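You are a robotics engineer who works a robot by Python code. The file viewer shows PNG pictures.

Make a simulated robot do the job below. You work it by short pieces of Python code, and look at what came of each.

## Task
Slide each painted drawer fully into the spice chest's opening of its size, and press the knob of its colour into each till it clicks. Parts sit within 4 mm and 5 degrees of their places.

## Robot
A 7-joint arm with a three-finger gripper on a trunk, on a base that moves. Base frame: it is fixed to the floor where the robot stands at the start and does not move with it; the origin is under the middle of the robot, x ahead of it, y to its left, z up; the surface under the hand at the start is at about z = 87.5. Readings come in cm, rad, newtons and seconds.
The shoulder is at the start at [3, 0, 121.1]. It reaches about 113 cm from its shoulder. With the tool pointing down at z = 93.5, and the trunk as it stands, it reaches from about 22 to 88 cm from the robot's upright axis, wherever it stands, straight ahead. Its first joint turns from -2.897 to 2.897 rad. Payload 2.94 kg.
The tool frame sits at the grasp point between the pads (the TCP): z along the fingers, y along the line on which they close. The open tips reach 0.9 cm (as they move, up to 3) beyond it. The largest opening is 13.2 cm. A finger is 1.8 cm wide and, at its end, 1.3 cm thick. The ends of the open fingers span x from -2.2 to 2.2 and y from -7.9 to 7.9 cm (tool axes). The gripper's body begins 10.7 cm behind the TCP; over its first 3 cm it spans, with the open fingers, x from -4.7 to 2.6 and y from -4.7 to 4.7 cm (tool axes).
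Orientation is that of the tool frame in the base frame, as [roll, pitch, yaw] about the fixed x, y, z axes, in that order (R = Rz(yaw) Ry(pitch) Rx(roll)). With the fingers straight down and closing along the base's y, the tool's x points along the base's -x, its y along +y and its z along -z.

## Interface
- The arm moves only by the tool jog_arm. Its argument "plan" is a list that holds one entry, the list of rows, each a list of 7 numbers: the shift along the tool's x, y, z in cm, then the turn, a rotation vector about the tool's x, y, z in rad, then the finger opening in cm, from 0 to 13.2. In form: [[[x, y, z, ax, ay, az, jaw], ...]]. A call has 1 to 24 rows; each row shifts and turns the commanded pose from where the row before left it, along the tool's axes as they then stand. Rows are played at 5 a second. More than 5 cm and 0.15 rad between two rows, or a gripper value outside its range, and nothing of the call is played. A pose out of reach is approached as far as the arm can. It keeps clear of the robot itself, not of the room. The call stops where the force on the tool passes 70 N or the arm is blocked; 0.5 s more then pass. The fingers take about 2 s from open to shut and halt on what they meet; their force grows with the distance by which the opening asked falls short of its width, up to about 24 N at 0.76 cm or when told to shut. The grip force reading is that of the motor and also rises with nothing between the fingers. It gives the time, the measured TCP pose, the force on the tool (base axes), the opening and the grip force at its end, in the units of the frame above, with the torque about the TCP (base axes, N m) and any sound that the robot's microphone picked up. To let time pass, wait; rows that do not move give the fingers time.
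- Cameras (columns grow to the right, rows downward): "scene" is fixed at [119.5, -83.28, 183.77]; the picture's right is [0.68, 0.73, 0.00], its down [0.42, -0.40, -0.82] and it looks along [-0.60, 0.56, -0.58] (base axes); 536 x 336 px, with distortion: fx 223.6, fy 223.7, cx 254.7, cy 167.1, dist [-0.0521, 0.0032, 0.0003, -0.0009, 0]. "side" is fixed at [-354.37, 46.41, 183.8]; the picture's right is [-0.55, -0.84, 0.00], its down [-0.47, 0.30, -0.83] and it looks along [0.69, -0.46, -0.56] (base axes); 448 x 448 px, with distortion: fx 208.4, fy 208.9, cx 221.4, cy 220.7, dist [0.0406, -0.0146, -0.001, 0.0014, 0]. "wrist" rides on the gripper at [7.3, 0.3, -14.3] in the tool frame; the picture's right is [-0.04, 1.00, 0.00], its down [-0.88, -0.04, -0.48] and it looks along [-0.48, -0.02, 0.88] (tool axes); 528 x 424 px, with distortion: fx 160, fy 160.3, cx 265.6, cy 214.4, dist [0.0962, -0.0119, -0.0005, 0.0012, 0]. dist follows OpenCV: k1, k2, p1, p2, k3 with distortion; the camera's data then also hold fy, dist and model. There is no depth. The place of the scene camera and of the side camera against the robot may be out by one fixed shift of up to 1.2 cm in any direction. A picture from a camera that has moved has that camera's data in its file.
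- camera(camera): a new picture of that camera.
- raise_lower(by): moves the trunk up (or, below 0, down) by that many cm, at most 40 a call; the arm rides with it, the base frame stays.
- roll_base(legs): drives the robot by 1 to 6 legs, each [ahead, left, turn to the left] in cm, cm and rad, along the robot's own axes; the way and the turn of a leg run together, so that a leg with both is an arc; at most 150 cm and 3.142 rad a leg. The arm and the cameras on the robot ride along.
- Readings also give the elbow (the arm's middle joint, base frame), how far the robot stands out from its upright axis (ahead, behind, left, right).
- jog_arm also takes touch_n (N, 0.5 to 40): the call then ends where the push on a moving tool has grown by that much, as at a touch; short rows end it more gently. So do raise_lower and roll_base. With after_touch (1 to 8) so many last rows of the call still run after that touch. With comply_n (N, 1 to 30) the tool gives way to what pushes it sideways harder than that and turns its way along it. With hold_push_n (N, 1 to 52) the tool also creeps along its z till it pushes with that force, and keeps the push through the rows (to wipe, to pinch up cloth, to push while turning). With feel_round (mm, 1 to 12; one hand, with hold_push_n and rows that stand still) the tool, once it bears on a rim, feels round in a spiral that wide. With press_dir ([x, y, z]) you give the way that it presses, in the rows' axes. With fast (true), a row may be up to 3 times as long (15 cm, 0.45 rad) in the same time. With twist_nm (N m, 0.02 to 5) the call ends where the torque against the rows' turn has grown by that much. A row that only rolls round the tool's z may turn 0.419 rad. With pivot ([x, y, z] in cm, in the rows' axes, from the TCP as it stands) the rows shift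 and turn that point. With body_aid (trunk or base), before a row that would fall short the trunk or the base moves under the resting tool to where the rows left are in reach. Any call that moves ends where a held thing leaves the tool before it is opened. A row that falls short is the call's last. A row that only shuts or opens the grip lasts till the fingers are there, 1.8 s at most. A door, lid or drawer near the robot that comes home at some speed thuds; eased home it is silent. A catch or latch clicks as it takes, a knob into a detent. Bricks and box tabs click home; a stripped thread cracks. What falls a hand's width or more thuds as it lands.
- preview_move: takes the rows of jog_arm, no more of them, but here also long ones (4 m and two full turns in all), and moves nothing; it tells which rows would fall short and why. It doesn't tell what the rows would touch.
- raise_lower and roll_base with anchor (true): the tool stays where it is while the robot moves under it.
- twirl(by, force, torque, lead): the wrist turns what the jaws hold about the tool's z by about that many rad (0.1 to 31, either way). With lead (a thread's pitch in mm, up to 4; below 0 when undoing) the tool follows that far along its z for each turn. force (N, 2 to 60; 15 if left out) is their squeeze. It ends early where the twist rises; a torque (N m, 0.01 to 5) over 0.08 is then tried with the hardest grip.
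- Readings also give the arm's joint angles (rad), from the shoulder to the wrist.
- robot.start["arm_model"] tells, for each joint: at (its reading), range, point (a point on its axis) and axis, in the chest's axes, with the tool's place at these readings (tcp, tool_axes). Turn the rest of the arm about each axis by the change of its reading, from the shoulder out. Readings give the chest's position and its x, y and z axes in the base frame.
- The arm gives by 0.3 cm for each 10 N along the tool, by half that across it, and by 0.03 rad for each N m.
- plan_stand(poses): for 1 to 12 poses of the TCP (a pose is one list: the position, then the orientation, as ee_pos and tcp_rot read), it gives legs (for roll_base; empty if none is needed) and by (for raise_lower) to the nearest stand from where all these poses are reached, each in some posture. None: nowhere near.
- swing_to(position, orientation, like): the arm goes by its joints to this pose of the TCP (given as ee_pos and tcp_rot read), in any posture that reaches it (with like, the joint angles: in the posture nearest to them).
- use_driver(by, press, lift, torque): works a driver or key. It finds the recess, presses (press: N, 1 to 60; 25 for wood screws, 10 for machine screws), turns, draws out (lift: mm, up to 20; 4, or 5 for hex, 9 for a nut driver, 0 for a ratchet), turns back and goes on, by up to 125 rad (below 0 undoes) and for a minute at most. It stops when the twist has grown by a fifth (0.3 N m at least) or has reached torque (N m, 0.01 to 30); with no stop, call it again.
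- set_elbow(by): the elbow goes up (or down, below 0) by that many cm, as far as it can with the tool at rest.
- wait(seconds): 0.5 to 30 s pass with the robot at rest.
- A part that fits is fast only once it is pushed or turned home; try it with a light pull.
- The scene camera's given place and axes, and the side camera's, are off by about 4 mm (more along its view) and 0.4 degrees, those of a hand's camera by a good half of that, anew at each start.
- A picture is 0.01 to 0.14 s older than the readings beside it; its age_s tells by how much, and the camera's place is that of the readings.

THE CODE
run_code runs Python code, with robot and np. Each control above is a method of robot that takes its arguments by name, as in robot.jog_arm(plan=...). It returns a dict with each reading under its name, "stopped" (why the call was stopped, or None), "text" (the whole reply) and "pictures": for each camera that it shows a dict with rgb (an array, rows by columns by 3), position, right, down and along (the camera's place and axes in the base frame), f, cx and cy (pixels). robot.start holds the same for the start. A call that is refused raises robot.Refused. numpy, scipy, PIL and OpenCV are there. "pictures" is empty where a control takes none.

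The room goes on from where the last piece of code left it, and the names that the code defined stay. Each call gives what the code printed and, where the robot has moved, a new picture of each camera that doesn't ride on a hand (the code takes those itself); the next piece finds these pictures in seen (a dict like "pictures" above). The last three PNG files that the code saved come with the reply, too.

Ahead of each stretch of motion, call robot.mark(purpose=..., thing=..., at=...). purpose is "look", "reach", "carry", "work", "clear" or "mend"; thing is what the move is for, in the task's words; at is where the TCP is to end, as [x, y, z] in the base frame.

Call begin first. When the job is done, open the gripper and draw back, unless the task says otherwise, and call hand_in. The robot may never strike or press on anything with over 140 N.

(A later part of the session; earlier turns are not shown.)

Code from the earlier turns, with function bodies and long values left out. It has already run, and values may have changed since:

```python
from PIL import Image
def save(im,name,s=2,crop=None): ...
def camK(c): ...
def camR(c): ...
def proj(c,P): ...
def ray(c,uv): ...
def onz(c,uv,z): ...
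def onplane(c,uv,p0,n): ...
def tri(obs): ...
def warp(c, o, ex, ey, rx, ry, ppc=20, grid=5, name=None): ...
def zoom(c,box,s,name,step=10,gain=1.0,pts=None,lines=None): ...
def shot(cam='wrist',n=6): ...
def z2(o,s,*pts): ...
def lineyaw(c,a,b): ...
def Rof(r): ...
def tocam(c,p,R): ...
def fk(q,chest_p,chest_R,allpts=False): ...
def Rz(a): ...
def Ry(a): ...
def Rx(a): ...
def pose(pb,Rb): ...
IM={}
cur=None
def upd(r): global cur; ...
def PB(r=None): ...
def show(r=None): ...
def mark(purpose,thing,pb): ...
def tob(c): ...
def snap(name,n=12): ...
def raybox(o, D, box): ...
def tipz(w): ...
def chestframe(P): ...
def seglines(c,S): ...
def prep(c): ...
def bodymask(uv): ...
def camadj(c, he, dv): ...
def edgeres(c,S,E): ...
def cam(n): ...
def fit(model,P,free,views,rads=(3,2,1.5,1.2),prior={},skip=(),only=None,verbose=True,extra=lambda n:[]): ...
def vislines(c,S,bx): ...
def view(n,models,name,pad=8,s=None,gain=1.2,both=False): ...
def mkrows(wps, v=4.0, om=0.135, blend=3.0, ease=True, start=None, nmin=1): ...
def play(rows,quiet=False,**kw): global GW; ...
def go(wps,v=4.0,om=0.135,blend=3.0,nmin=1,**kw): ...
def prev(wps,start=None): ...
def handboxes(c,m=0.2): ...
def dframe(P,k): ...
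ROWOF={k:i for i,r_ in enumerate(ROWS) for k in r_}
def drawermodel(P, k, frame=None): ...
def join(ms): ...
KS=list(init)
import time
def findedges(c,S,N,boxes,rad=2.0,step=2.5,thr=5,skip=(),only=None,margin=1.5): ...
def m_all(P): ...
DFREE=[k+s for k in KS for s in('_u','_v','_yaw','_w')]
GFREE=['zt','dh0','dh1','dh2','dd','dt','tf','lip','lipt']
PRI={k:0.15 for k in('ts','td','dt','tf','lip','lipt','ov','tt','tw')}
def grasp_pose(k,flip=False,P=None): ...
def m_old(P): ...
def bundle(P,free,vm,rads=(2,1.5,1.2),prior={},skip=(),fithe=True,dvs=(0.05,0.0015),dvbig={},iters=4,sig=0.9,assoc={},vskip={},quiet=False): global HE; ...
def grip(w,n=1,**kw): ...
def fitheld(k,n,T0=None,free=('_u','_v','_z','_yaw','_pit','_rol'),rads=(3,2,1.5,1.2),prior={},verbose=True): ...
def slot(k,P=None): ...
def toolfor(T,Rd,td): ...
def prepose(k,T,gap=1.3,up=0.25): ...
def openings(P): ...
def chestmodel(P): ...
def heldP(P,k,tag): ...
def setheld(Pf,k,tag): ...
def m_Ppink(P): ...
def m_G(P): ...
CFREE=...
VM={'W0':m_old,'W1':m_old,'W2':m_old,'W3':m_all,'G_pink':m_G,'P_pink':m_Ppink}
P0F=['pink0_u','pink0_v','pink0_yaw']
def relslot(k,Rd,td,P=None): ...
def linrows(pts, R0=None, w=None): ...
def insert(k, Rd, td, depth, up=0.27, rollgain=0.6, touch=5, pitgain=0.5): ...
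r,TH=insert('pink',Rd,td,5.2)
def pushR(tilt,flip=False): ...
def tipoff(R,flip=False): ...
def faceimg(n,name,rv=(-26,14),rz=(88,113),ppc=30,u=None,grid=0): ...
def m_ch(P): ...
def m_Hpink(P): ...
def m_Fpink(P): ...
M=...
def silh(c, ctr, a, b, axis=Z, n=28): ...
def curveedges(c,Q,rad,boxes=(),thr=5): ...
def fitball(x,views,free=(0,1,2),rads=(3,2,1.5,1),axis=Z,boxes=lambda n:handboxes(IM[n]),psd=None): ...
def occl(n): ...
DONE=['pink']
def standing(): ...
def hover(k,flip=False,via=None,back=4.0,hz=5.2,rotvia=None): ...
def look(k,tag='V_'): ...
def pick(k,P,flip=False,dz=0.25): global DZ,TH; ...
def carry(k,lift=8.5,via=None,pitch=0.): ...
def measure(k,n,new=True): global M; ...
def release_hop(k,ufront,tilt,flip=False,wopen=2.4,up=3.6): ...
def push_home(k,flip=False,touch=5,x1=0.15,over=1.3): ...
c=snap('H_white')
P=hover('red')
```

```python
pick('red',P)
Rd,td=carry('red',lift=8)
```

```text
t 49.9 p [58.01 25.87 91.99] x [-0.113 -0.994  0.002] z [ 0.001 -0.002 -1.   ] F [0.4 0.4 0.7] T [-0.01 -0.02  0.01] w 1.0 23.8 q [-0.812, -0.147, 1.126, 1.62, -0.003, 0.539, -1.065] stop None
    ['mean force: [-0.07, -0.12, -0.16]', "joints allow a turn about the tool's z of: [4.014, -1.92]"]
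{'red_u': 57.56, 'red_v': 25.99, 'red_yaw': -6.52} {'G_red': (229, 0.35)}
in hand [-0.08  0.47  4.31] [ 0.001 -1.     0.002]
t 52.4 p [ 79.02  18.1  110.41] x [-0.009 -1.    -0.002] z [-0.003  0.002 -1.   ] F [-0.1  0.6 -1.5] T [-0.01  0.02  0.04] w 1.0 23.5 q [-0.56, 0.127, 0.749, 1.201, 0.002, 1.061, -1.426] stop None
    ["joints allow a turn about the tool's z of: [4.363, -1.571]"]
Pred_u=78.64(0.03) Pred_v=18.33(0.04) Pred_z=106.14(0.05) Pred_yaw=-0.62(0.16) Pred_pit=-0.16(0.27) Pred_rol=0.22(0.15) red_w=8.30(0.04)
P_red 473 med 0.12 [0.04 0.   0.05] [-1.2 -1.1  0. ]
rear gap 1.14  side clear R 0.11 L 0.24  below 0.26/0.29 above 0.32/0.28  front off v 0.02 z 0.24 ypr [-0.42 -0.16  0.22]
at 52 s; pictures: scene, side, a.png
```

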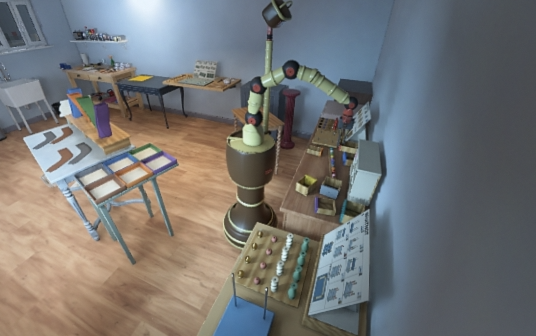

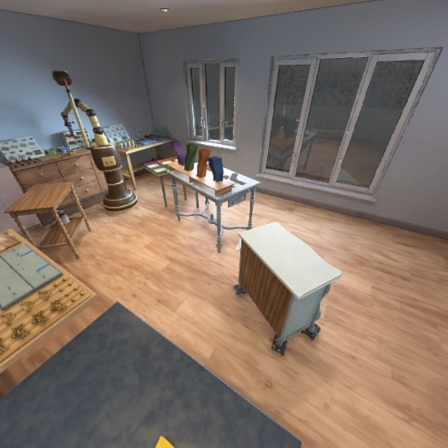

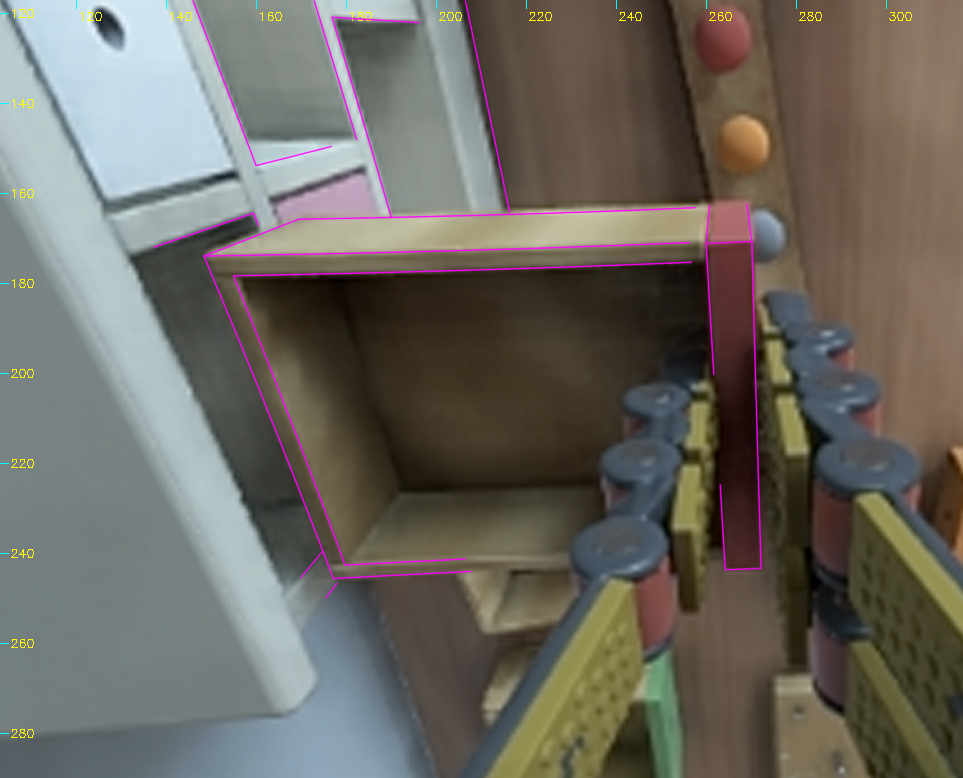

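```python
def finish(k,Rd,td,depth,tilt,flip=False):
    r,T=insert(k,Rd,td,depth)
    c=snap('I_'+k); zoom(c,(130,90,400,300),3,'a.png',step=20,gain=1.1)
    F=np.linalg.norm(r['wrist_force'])
    if r['stopped'] or F>5: print('check!'); return False
    p,R=PB(); uf=(p+R@T[1])[0]
    release_hop(k,uf,tilt,flip)
    if cur['stopped']: return False
    snap('H_'+k); push_home(k,flip); return True
finish('red',Rd,td,5.4,45)
```

```text
end tcp [ 85.56  18.07 110.42]
t 56.0 p [ 85.56  18.23 110.52] x [ 0.001 -1.     0.006] z [ 0.002 -0.006 -1.   ] F [ 0.  -0.4 -0.9] T [-0.01  0.04  0.05] w 1.0 23.7 q [-0.55, 0.316, 0.656, 1.025, -0.005, 1.138, -1.442] stop None
    ["joints allow a turn about the tool's z of: [4.363, -1.571]"]
t 59.2 p [ 81.29  18.36 109.06] x [-0.004 -1.    -0.003] z [ 0.708 -0.001 -0.706] F [ 0.2 -0.4 -0.6] T [-0.01  0.    0.01] w 0.02 18.0 q [-0.62, -0.517, 1.443, 1.3, -0.822, 0.195, -0.613] stop None
    ["joints allow a turn about the tool's z of: [3.84, -4.014]"]
t 63.6 p [ 88.45  18.24 109.18] x [-0.005 -1.    -0.002] z [ 0.704 -0.002 -0.71 ] F [-3.5 -0.6  0.7] T [-0.03  0.   -0.04] w 0.02 17.3 q [-0.59, -0.227, 1.264, 1.19, -0.747, 0.18, -0.707] stop stopped in row 13: the force on the tool changed by as much as was asked; the commanded pose now lies on the row's line, as far along as the tool got
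    ["joints allow a turn about the tool's z of: [4.014, -4.014]", "stopped in row 13: the force on the tool changed by as much as was asked; the commanded pose now lies on the row's line, as far along as the tool got"]
tip vs face [ 0.53 -0.04  1.86]
at 64 s; pictures: scene, side, a.png, b.png
```

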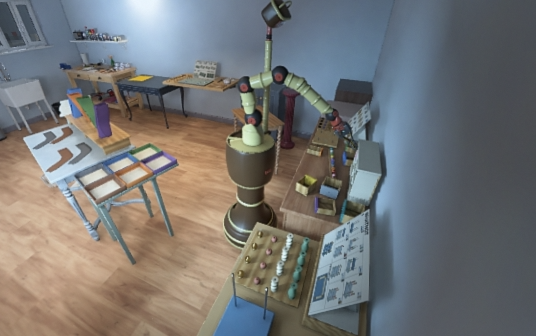

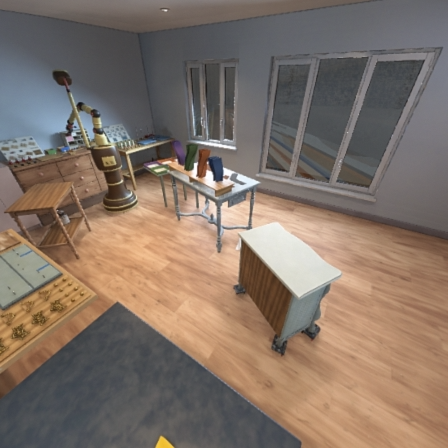

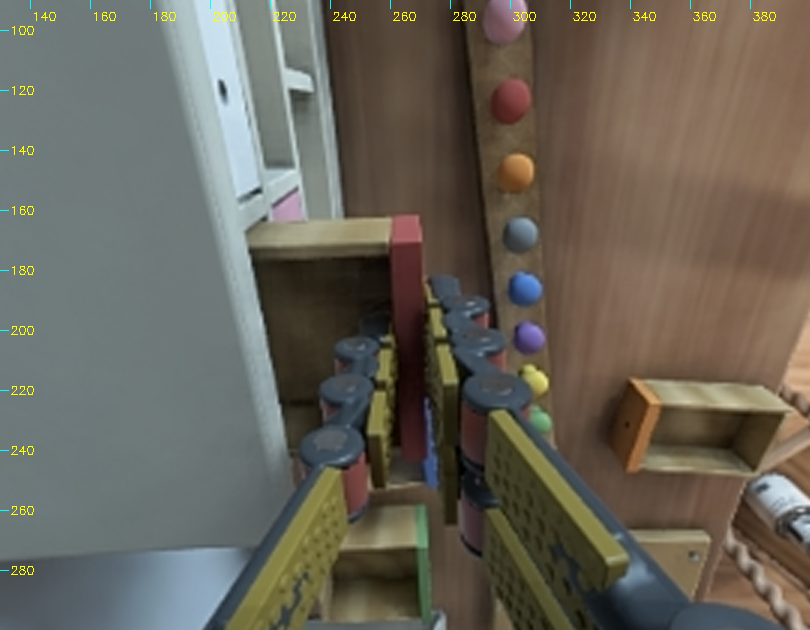

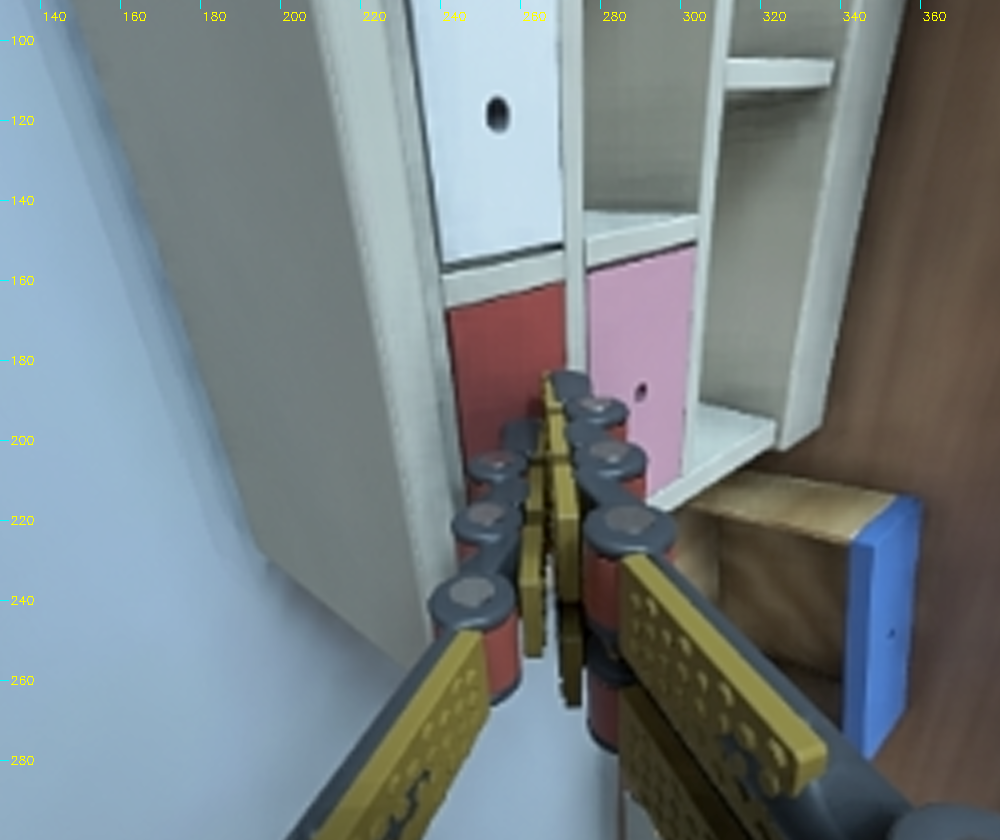

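```python
DONE.append('red')
P=hover('orange',flip=True)
```

```text
t 66.1 p [66.46 35.44 96.8 ] x [-0.11  -0.994  0.001] z [ 0.007 -0.002 -1.   ] F [-0.2  0.1 -0.8] T [ 0.    0.   -0.01] w 3.43 0.0 q [-0.916, 0.072, 0.937, 1.381, -0.007, 0.742, -0.96] stop None
    ["joints allow a turn about the tool's z of: [3.84, -1.92]"]
{'orange_u': 67.26, 'orange_v': 35.67, 'orange_yaw': 173.94} {'V_orange': (192, 0.26)}
moved by [0.04 0.12 0.3 ]
at 66 s; pictures: scene, side, a.png
```

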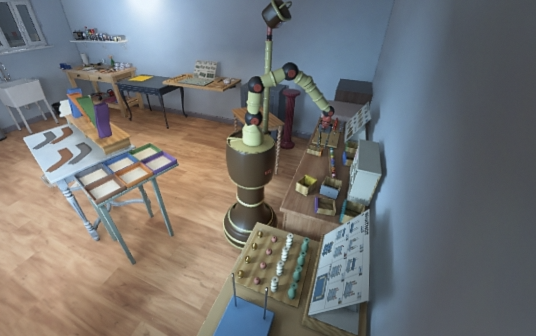

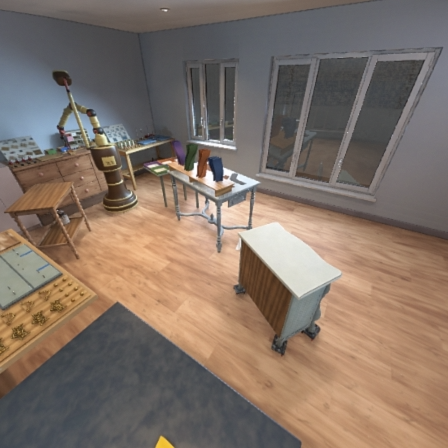

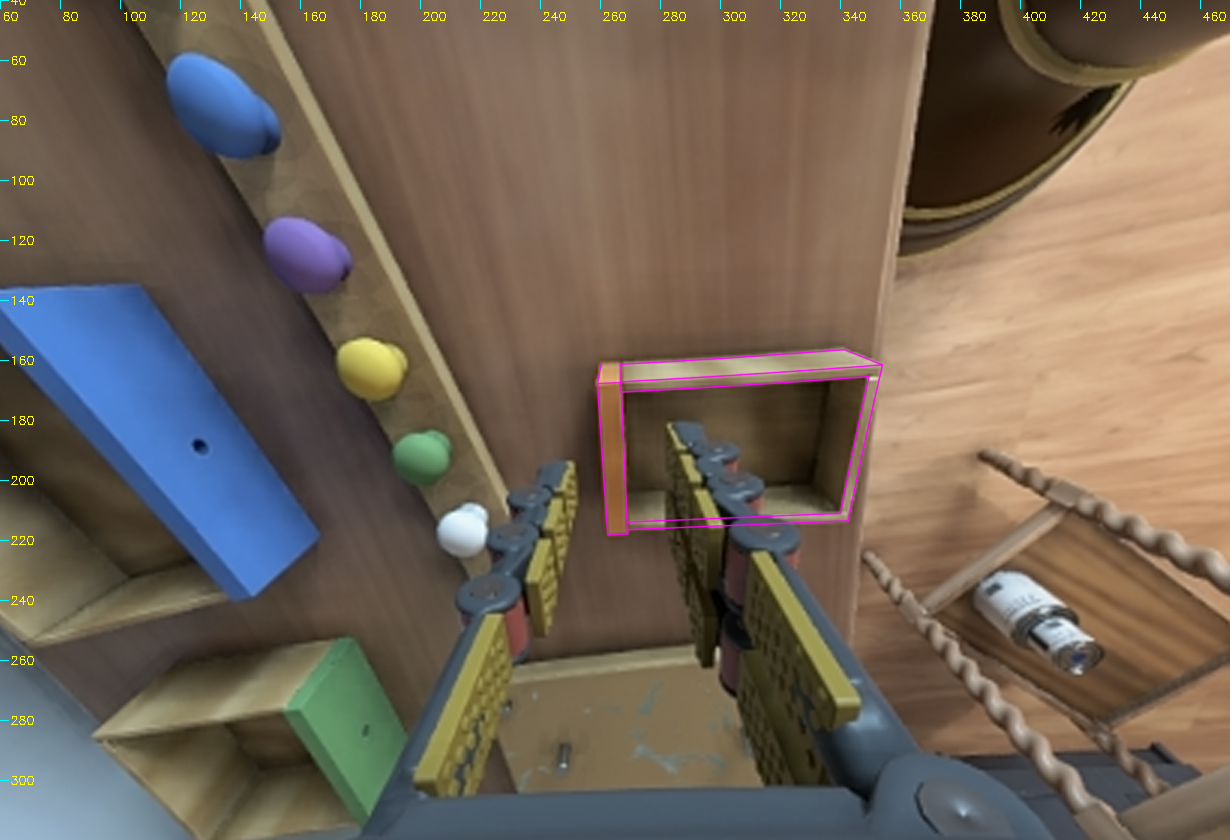

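```python
def pick(k,P,flip=False,dz=0.25):
    global TH,DZ
    M.update({k+s:P[k+s] for s in('_u','_v','_yaw')})
    g,Rg=grasp_pose(k,flip); g=g-0.03*Rg[:,1]+[0,0,dz]
    go([(g,Rg,2.8)],v=2.5,quiet=True); za=PB()[0][2]
    grip(0); c=snap('G_'+k)
    Pg,TH=fitheld(k,'G_'+k,free=('_u','_v','_yaw'))
    DZ=(za+PB()[0][2])/2-M['zt']; TH=(TH[0],np.array([TH[1][0],TH[1][1],DZ])); print('in hand',np.round(TH[1],2),np.round(TH[0][:,0],3))
    assert 0.8<cur['grip_width']<1.2
pick('orange',P,flip=True)
Rd,td=carry('orange',lift=7,via=lambda pp,Rp:[((PB()[0]+pp)/2+[-2,0,4.5],Rz(85)@Rp),(pp+[-3,0.5,0],Rz(3)@Rp)])
```

```text
t 69.0 p [67.02 35.81 92.05] x [-0.103 -0.995 -0.006] z [-0.001  0.006 -1.   ] F [-0.3 -0.4 -0.3] T [-0.    0.01  0.02] w 1.01 23.8 q [-0.915, 0.169, 0.96, 1.339, 0.009, 0.665, -0.983] stop None
    ['mean force: [-0.02, 0.03, 0.06]', "joints allow a turn about the tool's z of: [3.84, -1.92]"]
{'orange_u': 67.47, 'orange_v': 35.59, 'orange_yaw': 174.28} {'G_orange': (219, 0.39)}
in hand [ 0.2  -0.48  4.34] [0.003 1.    0.002]
t 75.3 p [ 78.9   -8.03 110.65] x [ 0.008  1.    -0.009] z [-0.002 -0.009 -1.   ] F [ 0.4 -0.2  0.2] T [-0.01  0.02 -0.02] w 1.01 24.4 q [-0.143, 0.199, 0.675, 1.201, -0.01, 1.061, 1.306] stop None
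    ["joints allow a turn about the tool's z of: [1.571, -4.189]"]
Porange_u=78.46(0.03) Porange_v=-7.91(0.05) Porange_z=106.33(0.05) Porange_yaw=-0.37(0.21) Porange_pit=0.04(0.28) Porange_rol=-0.15(0.14) orange_w=6.89(0.03)
P_orange 450 med 0.16 [ 0.02 -0.21  0.01] [-0.7  0.4 -0.5]
rear gap 1.23  side clear R 0.13 L 0.27  below 0.43/0.42 above 0.14/0.16  front off v -0.04 z 0.43 ypr [-0.17  0.04 -0.15]
at 75 s; pictures: scene, side, a.png
```

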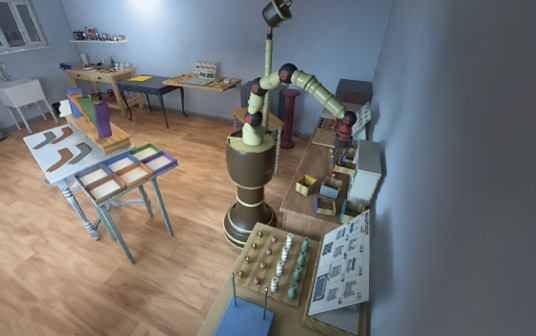

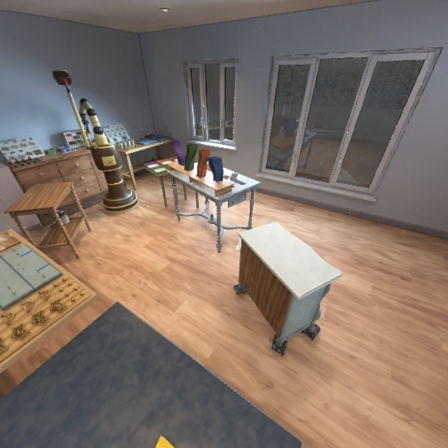

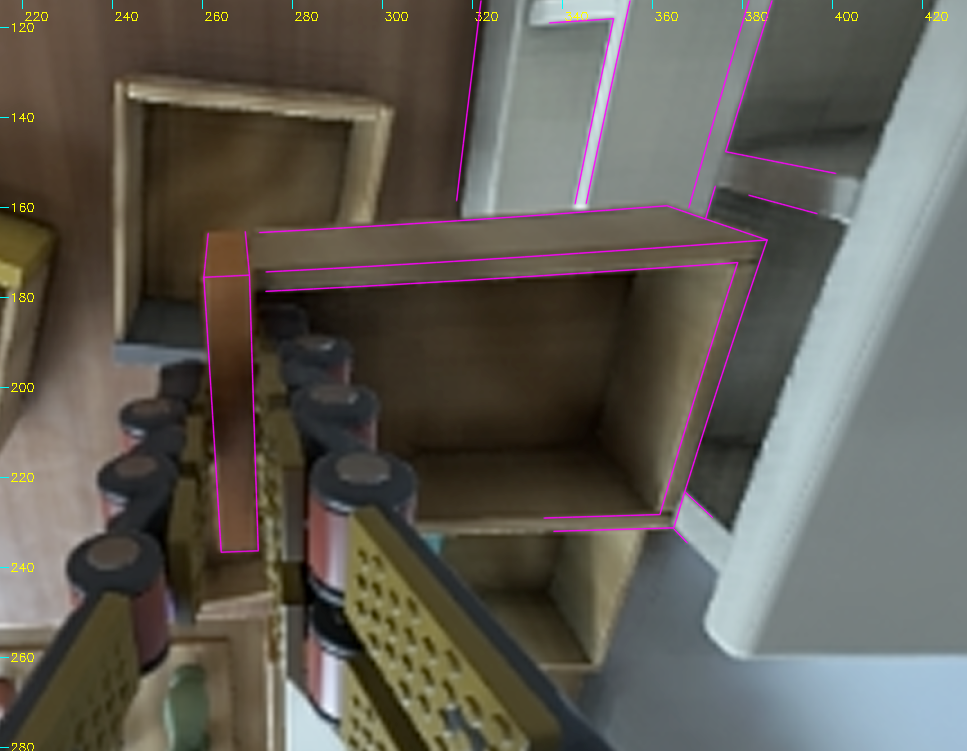

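```python
def chestonly(done,extra=lambda P:[]):
    done=list(done)
    def m(P):
        a=chestmodel(P); keep=[i for i,s in enumerate(a[1]) if s[:-2] not in done]
        return a[0][keep],[a[1][i] for i in keep],a[2]+extra(P)
    return m
def outbox(k):
    def f(P):
        Rs,ts=slot(k,P); w=P[k+'_w']/2+.3; return [(Rs,ts,[-6.8,-w,-1],[0,w,P['dh%d'%ROWOF[k]]+.5])]
    return f
VM['H_white']=chestonly(['pink'],outbox('white')); VM['F_white']=chestonly(['pink','white']); VM['H_red']=chestonly(['pink','white'],outbox('red')); VM['F_red']=chestonly(['pink','white','red'])
def heldfree(): return [t+s for t in ['P'+k for k in KS if 'P'+k+'_u' in M] for s in('_u','_v','_z','_yaw','_pit','_rol')]
def globalfit(rads=(2,1.5,1.2)):
    global M
    hp={s:(0.06 if s.endswith('_z') else 0.2 if s.endswith('_rol') else 0.4 if s.endswith('_pit') else 3) for s in heldfree()}
    import io,contextlib
    buf=io.StringIO()
    with contextlib.redirect_stdout(buf):
        M=bundle(M,DFREE+CFREE+GFREE+P0F+heldfree(),VM,rads=rads,prior=PRI|hp,skip=('pl_b',),dvs=(0.07,0.0015),dvbig={'W0':(0.3,0.003)},vskip={n:('pink_l','red_l','teal_l','side_r') for n in('W0','W1','W2','W3')}|{'F_pink':('pink_',)}|{n:('s_bot',) for n in VM if n.startswith('P_')})
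    L=buf.getvalue().split('\n'); print(' '.join(s for s in L[0].split() if s.split('=')[0] in CFREE+GFREE)); print('\n'.join(L[1:]))
    print({k:np.round([o[1]-o[0],M[k+'_w']],2).tolist() for k,o in openings(M).items()})
t=time.time(); globalfit(); print(time.time()-t)
Rd,td=measure('orange','P_orange',new=False)
im=faceimg('P_orange',None,(-5,15),(96,113),55,grid=1); Image.fromarray((255*(im/255.)**0.7).astype(np.uint8)).save('b.png'); print(openings(M)['orange'],M['cv'])
```

```text
cu=90.75(0.05) cv=-12.66(0.06) cyaw=-0.18(0.08) zf=91.39(0.07) h0=7.20(0.05) h1=5.59(0.01) h2=4.21(0.01) ts=0.80(0.01) td=0.74(0.01) tw=1.20(0.02) W=36.46(0.07) po=0.80(0.30) grey=10.87(0.04) yellow=8.86(0.02) blue=12.88(0.04) green=10.84(0.03) orange=7.29(0.04) purple=10.06(0.03) white=5.87(0.02) zt=87.65(0.06) dh0=6.52(0.03) dh1=5.07(0.04) dh2=3.62(0.04) dd=11.07(0.02) dt=0.40(0.01) tf=0.93(0.01) lip=0.05(0.01) lipt=0.34(0.02)
HE [ 0.2274 -0.1582 -0.1578 -0.0027 -0.0019  0.0011] [0.0373 0.0353 0.0469 0.0008 0.0008 0.0011]
W0 1014 med 0.14 [ 0.04 -0.06 -0.03] [ 1.4 -1.  -0.9]
W1 1092 med 0.15 [-0.02  0.05 -0.01] [ 0.7  0.5 -0.5]
W2 1253 med 0.16 [ 0.    0.08 -0.04] [-0.1 -0.1  2.2]
W3 1215 med 0.21 [ 0.09  0.01 -0.01] [ 1.5 -0.9  0.6]
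G_pink 504 med 0.16 [-0.04 -0.04  0.06] [-0.8  0.4 -1.9]
P_pink 1044 med 0.13 [ 0.1  -0.05 -0.11] [0.3 0.8 1.2]
H_pink 521 med 0.10 [-0.13 -0.03  0.03] [ 0.   0.1 -0. ]
F_pink 430 med 0.12 [-0.03  0.01 -0.1 ] [ 0.1 -0.1 -0.2]
I_pink 320 med 0.16 [-0.08  0.06  0.03] [-0.3  0.3 -0.3]
P_white 536 med 0.11 [-0.06  0.08 -0.07] [0.3 1.  0.3]
P_red 474 med 0.11 [ 0.04 -0.01  0.03] [-0.3 -0.7  0.3]
P_orange 456 med 0.15 [ 0.01 -0.05  0.02] [-0.3 -0.3 -0.1]
H_white 395 med 0.09 [-0.04 -0.05 -0.02] [ 0.8  0.1 -0.7]
F_white 335 med 0.12 [ 0.09 -0.02  0.13] [ 0.  -0.6 -0.2]
H_red 315 med 0.09 [-0.02 -0.02  0.09] [ 0.2 -0.2 -0.5]
F_red 252 med 0.10 [ 0.07 -0.02  0.04] [ 0.  -0.6  0.3]

{'grey': [10.87, 10.47], 'yellow': [8.86, 8.33], 'teal': [12.85, 12.42], 'blue': [12.88, 12.52], 'green': [10.84, 10.42], 'pink': [8.86, 8.51], 'orange': [7.29, 6.85], 'purple': [10.06, 9.29], 'white': [5.87, 5.48], 'red': [8.62, 8.29]}
33.066792488098145
Porange_u=78.42(0.03) Porange_v=-7.78(0.05) Porange_z=106.31(0.05) Porange_yaw=-0.40(0.22) Porange_pit=0.14(0.28) Porange_rol=-0.15(0.15) orange_w=6.85(0.03)
P_orange 451 med 0.15 [ 0.02 -0.05  0.01] [-0.3 -0.2  0.1]
rear gap 1.27  side clear R 0.17 L 0.26  below 0.51/0.49 above 0.08/0.10  front off v -0.01 z 0.53 ypr [-0.21  0.14 -0.15]
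(1.1970374567989033, 8.483044687519074, 105.78801575915384, 109.99711942036086) -12.65732578505565
at 75 s; pictures: a.png, b.png
```

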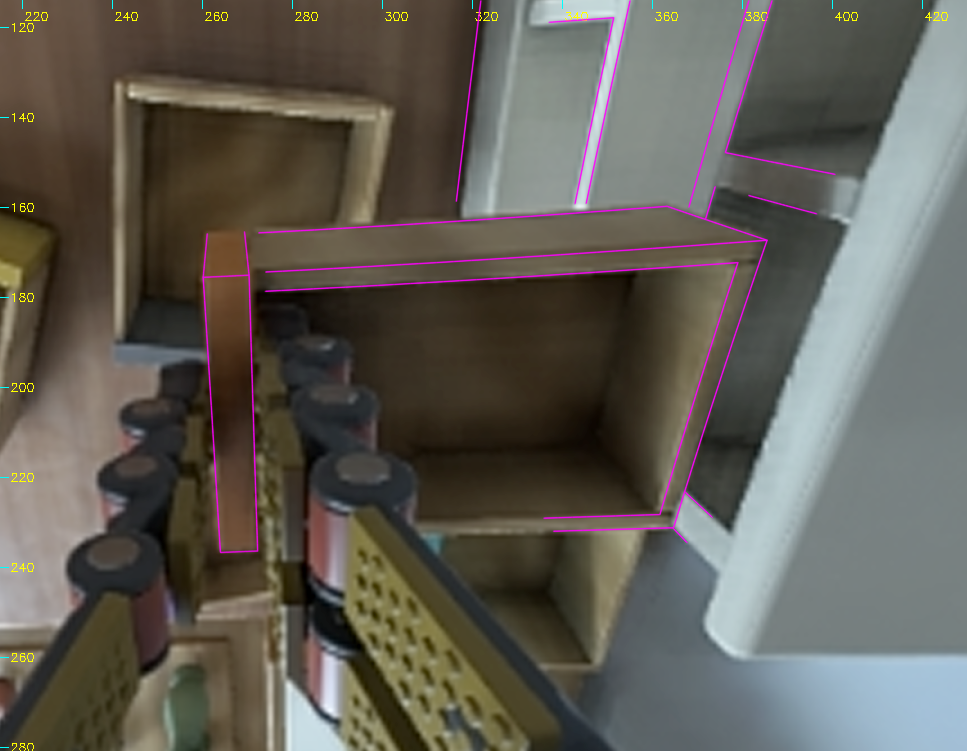

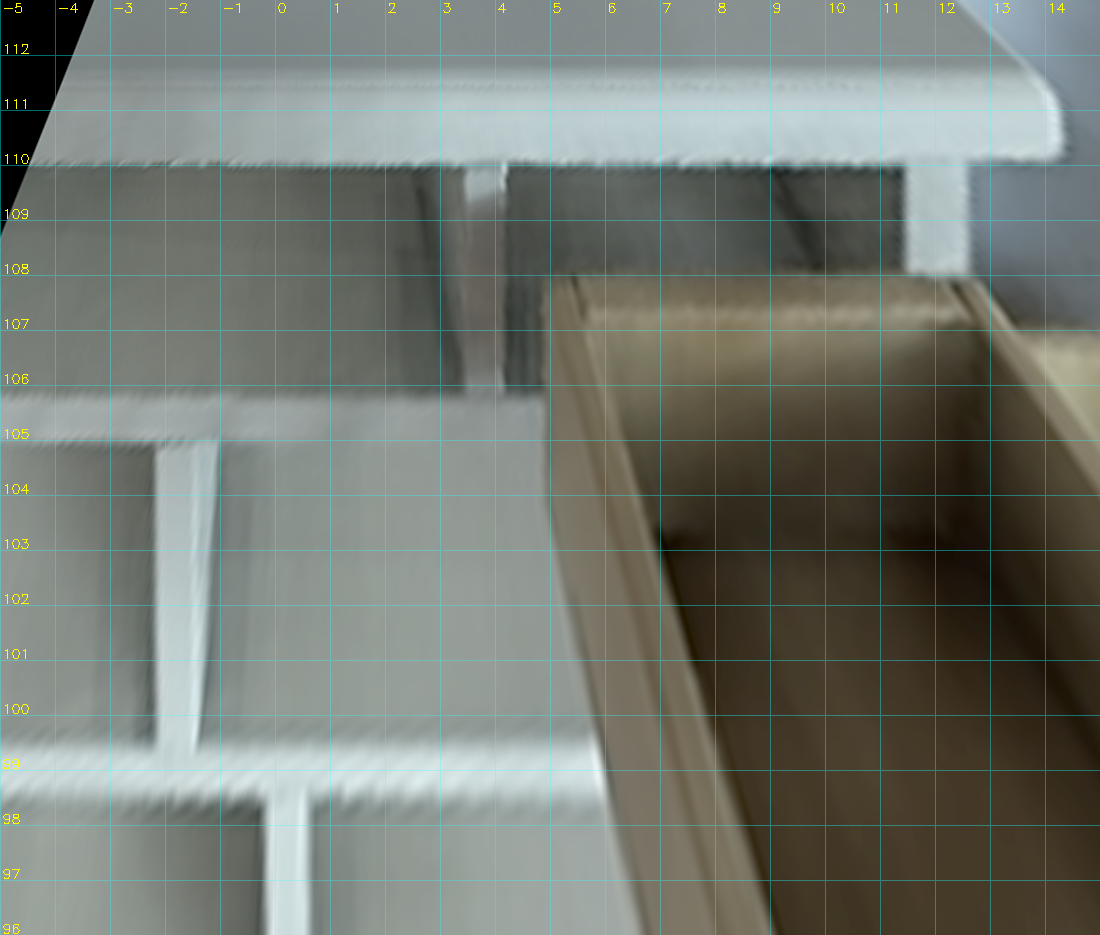

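```python
def tipoff(R,flip=False): return R@np.array([0,1.15 if flip else -1.1,3.1])
finish('orange',Rd,td-[0,0,0.04],5.3,45,flip=True)
```

```text
end tcp [ 85.47  -8.05 110.45]
t 78.9 p [ 85.49  -7.86 110.25] x [ 0.008  1.    -0.009] z [-0.003 -0.009 -1.   ] F [ 0.3  0.1 -0.6] T [0.01 0.04 0.01] w 1.01 23.8 q [-0.169, 0.379, 0.609, 1.0, -0.009, 1.147, 1.33] stop None
    ["joints allow a turn about the tool's z of: [1.571, -4.189]"]
t 81.9 p [ 81.04  -7.89 109.05] x [0.002 1.    0.002] z [ 0.71   0.    -0.704] F [-0.6 -0.6  0.2] T [0.02 0.07 0.02] w 0.02 19.5 q [-0.04, -0.433, 1.419, 1.246, 1.068, 0.307, 0.253] stop None
    ["joints allow a turn about the tool's z of: [3.84, -3.491]"]
t 86.1 p [ 88.36  -7.92 108.9 ] x [0.002 1.    0.003] z [ 0.708  0.001 -0.706] F [-2.8 -0.8  1. ] T [-0.01  0.   -0.05] w 0.02 19.1 q [-0.091, -0.161, 1.25, 1.131, 0.984, 0.283, 0.372] stop stopped in row 12: the force on the tool changed by as much as was asked; the commanded pose now lies on the row's line, as far along as the tool got
    ["joints allow a turn about the tool's z of: [3.665, -3.665]", "stopped in row 12: the force on the tool changed by as much as was asked; the commanded pose now lies on the row's line, as far along as the tool got"]
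tip vs face [ 0.6  -0.1   1.74]
at 86 s; pictures: scene, side, a.png, b.png
```

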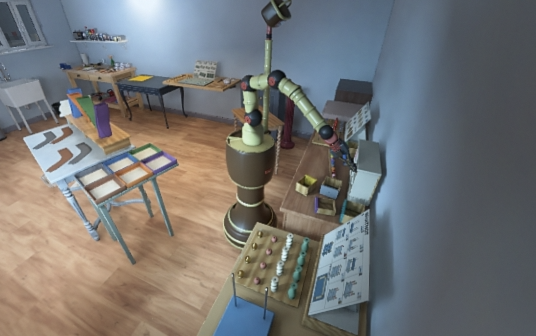

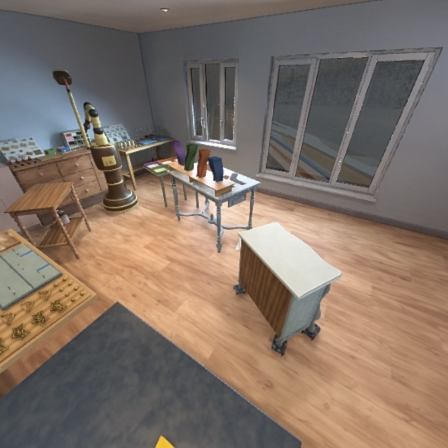

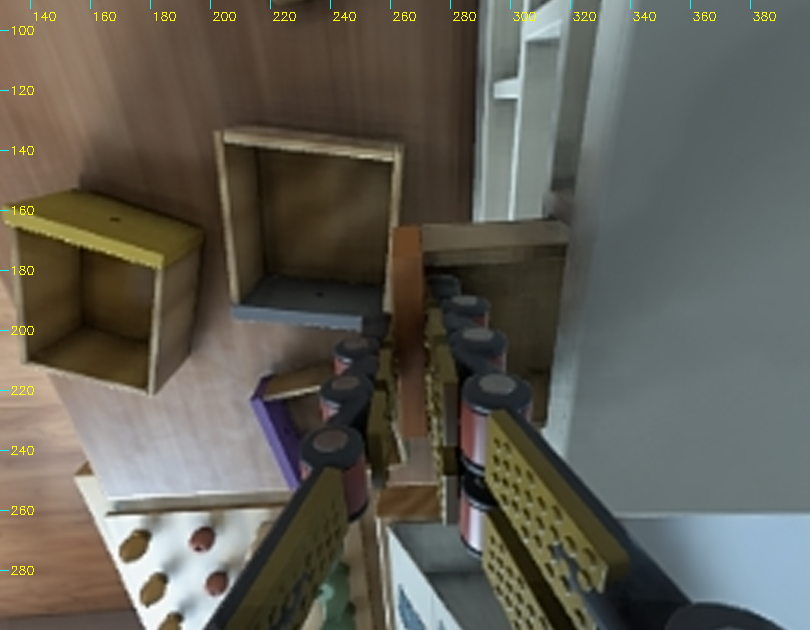

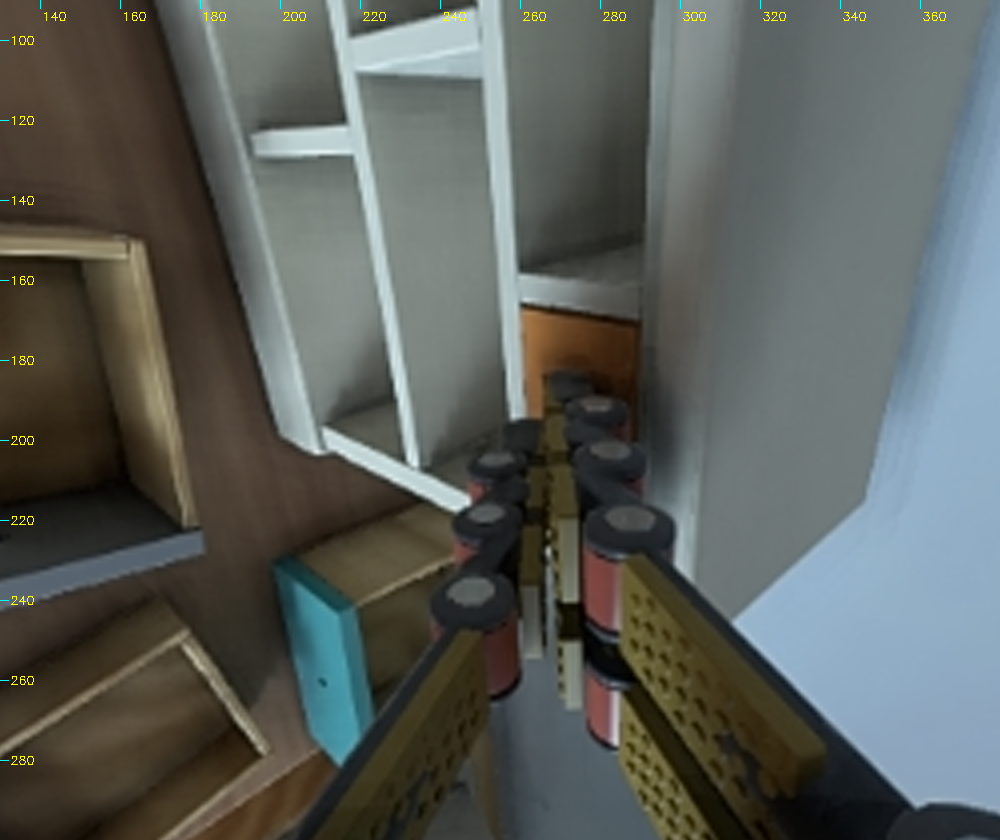

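```python
VM['H_orange']=chestonly(DONE,outbox('orange')); DONE.append('orange'); VM['F_orange']=chestonly(DONE)
P=hover('purple',flip=True)
P=fit(lambda Q:drawermodel(Q,'purple'),dict(P,purple_w=9.6),['purple_u','purple_v','purple_yaw','purple_w'],['V_purple'])
zoom(IM['V_purple'],(0,0,528,340),2.4,'b.png',step=20,gain=1.1,lines=vislines(cam('V_purple'),*join([drawermodel(P,k) for k in standing()])[::2]));
```

```text
t 88.7 p [ 73.3  -25.27  96.79] x [-0.171  0.985 -0.002] z [ 0.007 -0.001 -1.   ] F [-0.1  0.3  0.1] T [-0.01  0.04  0.03] w 3.2 0.1 q [0.145, 0.37, 0.766, 1.136, 0.003, 0.859, 0.831] stop None
    ["joints allow a turn about the tool's z of: [2.094, -3.84]"]
{'purple_u': 72.76, 'purple_v': -25.15, 'purple_yaw': 10.28} {'V_purple': (223, 0.21)}
moved by [-0.    0.09  0.34]
{'purple_u': 72.79, 'purple_v': -25.32, 'purple_yaw': 10.27, 'purple_w': 9.64} {'V_purple': (231, 0.2)}
at 89 s; pictures: scene, side, a.png, b.png
```

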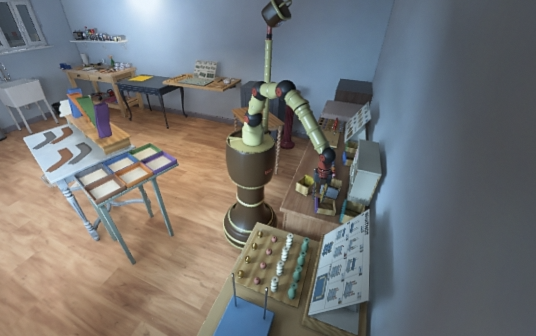

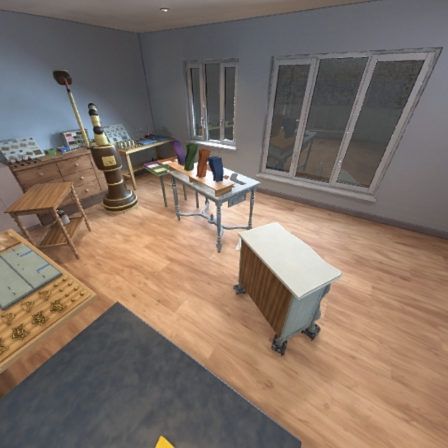

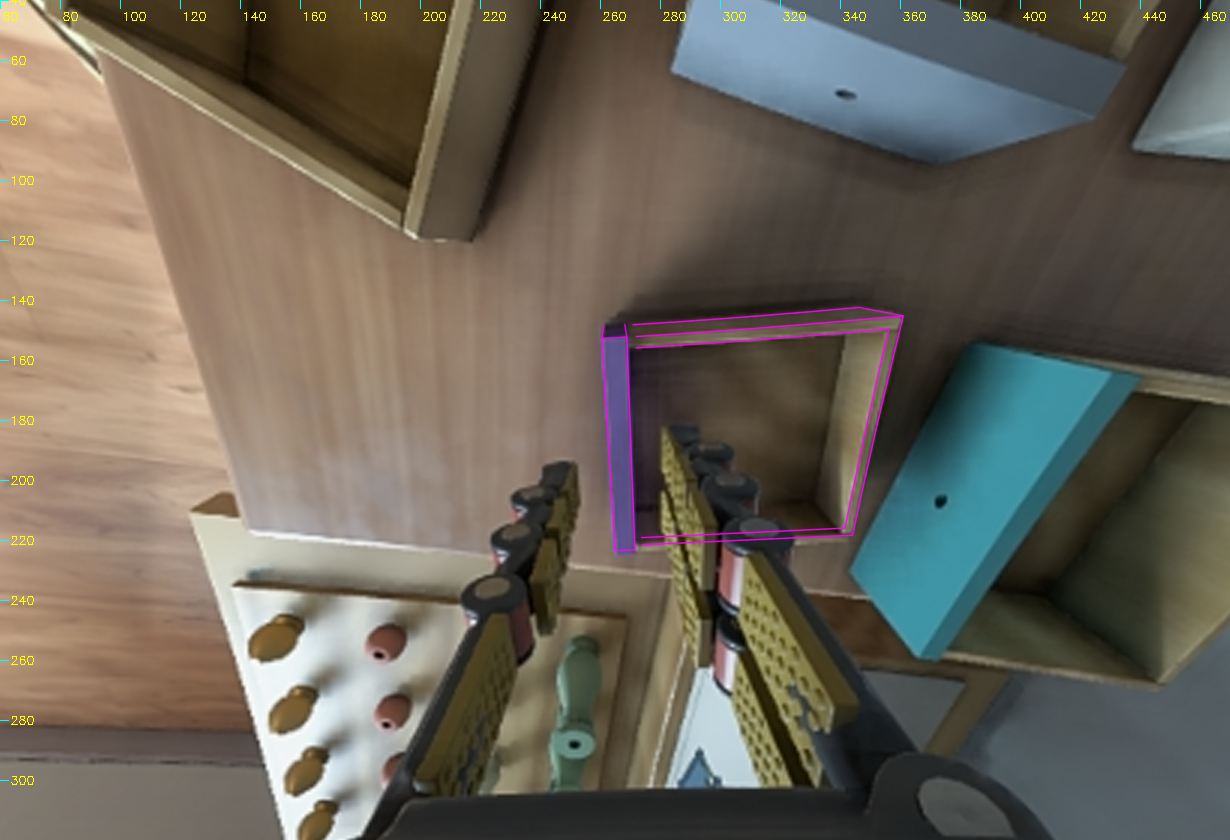

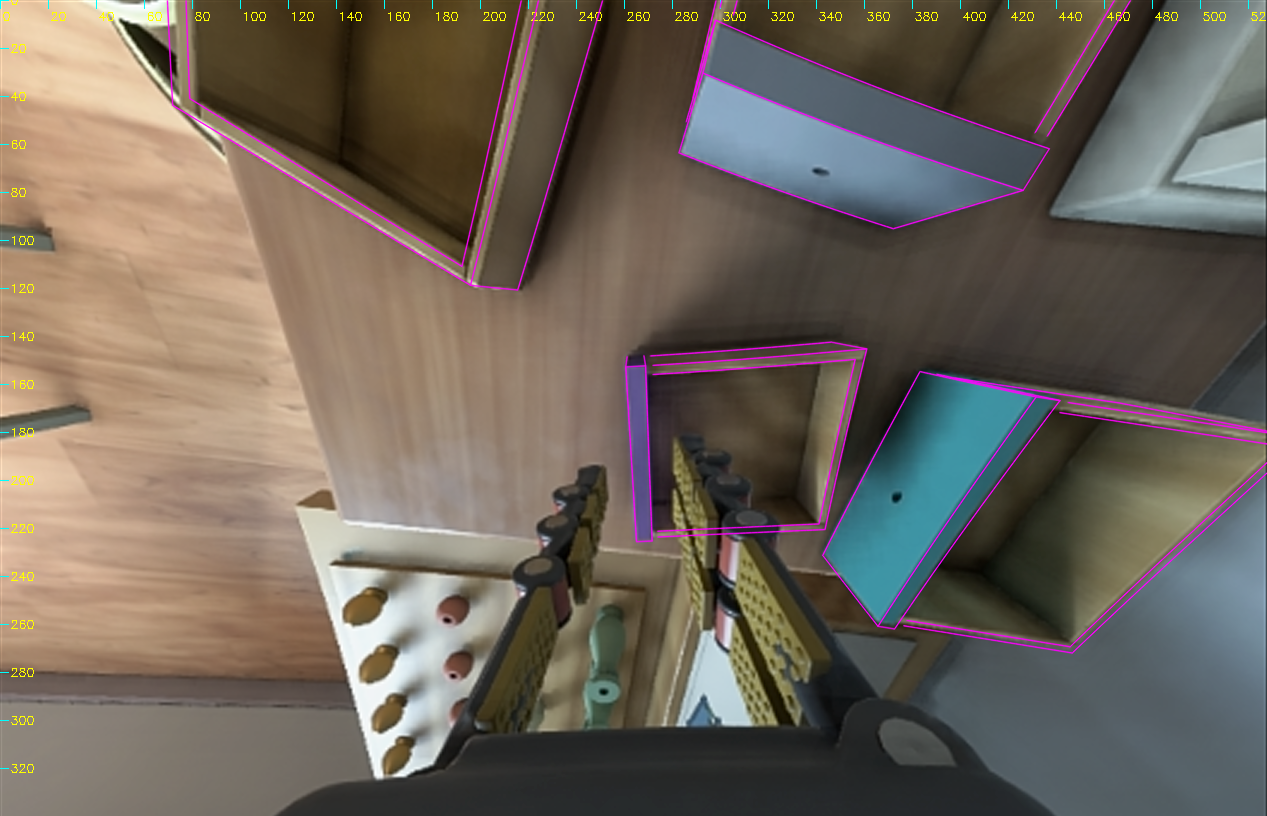

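```python
M['purple_w']=P['purple_w']
pick('purple',P,flip=True)
Rd,td=carry('purple',lift=11)
```

```text
t 91.2 p [ 73.15 -25.17  92.02] x [-0.184  0.983  0.007] z [-0.007  0.006 -1.   ] F [0.1 0.2 0.7] T [-0.   -0.01  0.04] w 1.0 23.4 q [0.143, 0.44, 0.785, 1.114, 0.0, 0.805, 0.824] stop None
    ['mean force: [0.01, 0.16, 0.02]', "joints allow a turn about the tool's z of: [2.094, -3.84]"]
{'purple_u': 72.73, 'purple_v': -25.41, 'purple_yaw': 10.61} {'G_purple': (237, 0.25)}
in hand [-0.19 -0.43  4.35] [-0.     1.    -0.006]
t 94.1 p [ 78.9    1.91 110.24] x [0.01  1.    0.002] z [-0.009  0.002 -1.   ] F [ 0.7  0.1 -0.7] T [ 0.01 -0.02  0.  ] w 1.0 23.8 q [-0.295, 0.143, 0.709, 1.246, 0.0, 1.045, 1.452] stop None
    ["joints allow a turn about the tool's z of: [1.396, -4.363]"]
Ppurple_u=78.38(0.03) Ppurple_v=1.69(0.04) Ppurple_z=105.90(0.05) Ppurple_yaw=-0.49(0.18) Ppurple_pit=0.11(0.29) Ppurple_rol=-0.29(0.14) purple_w=9.64(0.04)
P_purple 334 med 0.17 [ 0.02 -0.04 -0.03] [-0.4 -0.  -0.4]
rear gap 1.34  side clear R 0.20 L 0.21  below 0.11/0.06 above 0.48/0.53  front off v 0.05 z 0.11 ypr [-0.31  0.11 -0.29]
at 94 s; pictures: scene, side, a.png
```

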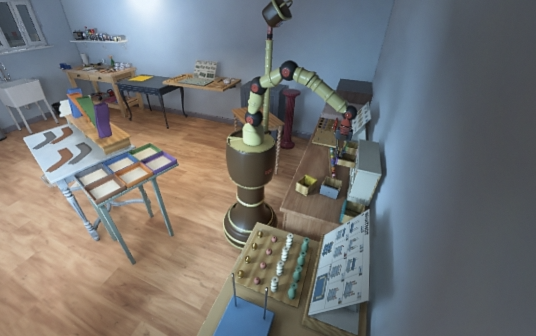

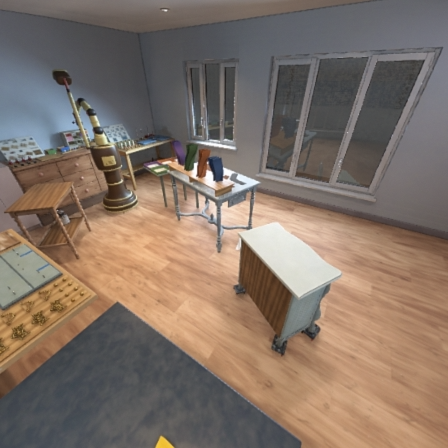

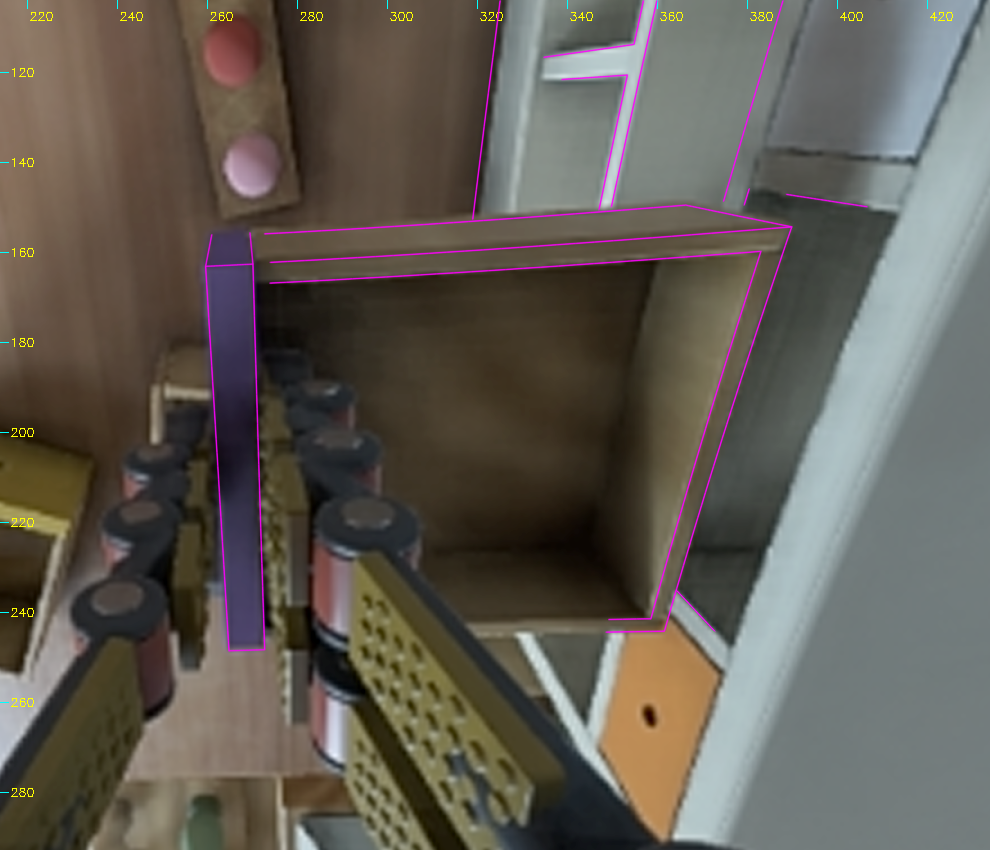

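```python
finish('purple',Rd,td,5.3,45,flip=True)
```

```text
end tcp [ 85.53   1.83 110.41]
t 97.6 p [ 85.65   1.85 110.43] x [0.004 1.    0.003] z [-0.003  0.003 -1.   ] F [-0.7 -1.9 -1. ] T [-0.01  0.05 -0.07] w 1.0 24.1 q [-0.307, 0.335, 0.618, 1.059, 0.003, 1.124, 1.456] stop None
    ["joints allow a turn about the tool's z of: [1.396, -4.363]"]
t 101.7 p [ 81.46   1.73 108.59] x [-0.     1.     0.002] z [ 0.707  0.002 -0.707] F [-0.2  0.4  0. ] T [0.   0.   0.01] w 0.01 18.1 q [-0.243, -0.506, 1.449, 1.302, 0.836, 0.175, 0.614] stop None
    ["joints allow a turn about the tool's z of: [4.189, -3.84]"]
t 106.3 p [ 88.47   1.73 108.69] x [-0.     1.     0.004] z [ 0.707  0.003 -0.708] F [-1.5  0.7  0.1] T [0.05 0.03 0.01] w 0.01 18.4 q [-0.267, -0.225, 1.272, 1.196, 0.771, 0.162, 0.698] stop stopped in row 15: the force on the tool changed by as much as was asked; the commanded pose now lies on the row's line, as far along as the tool got
    ["joints allow a turn about the tool's z of: [4.014, -4.014]", "stopped in row 15: the force on the tool changed by as much as was asked; the commanded pose now lies on the row's line, as far along as the tool got"]
tip vs face [0.67 0.14 1.52]
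at 106 s; pictures: scene, side, a.png, b.png
```

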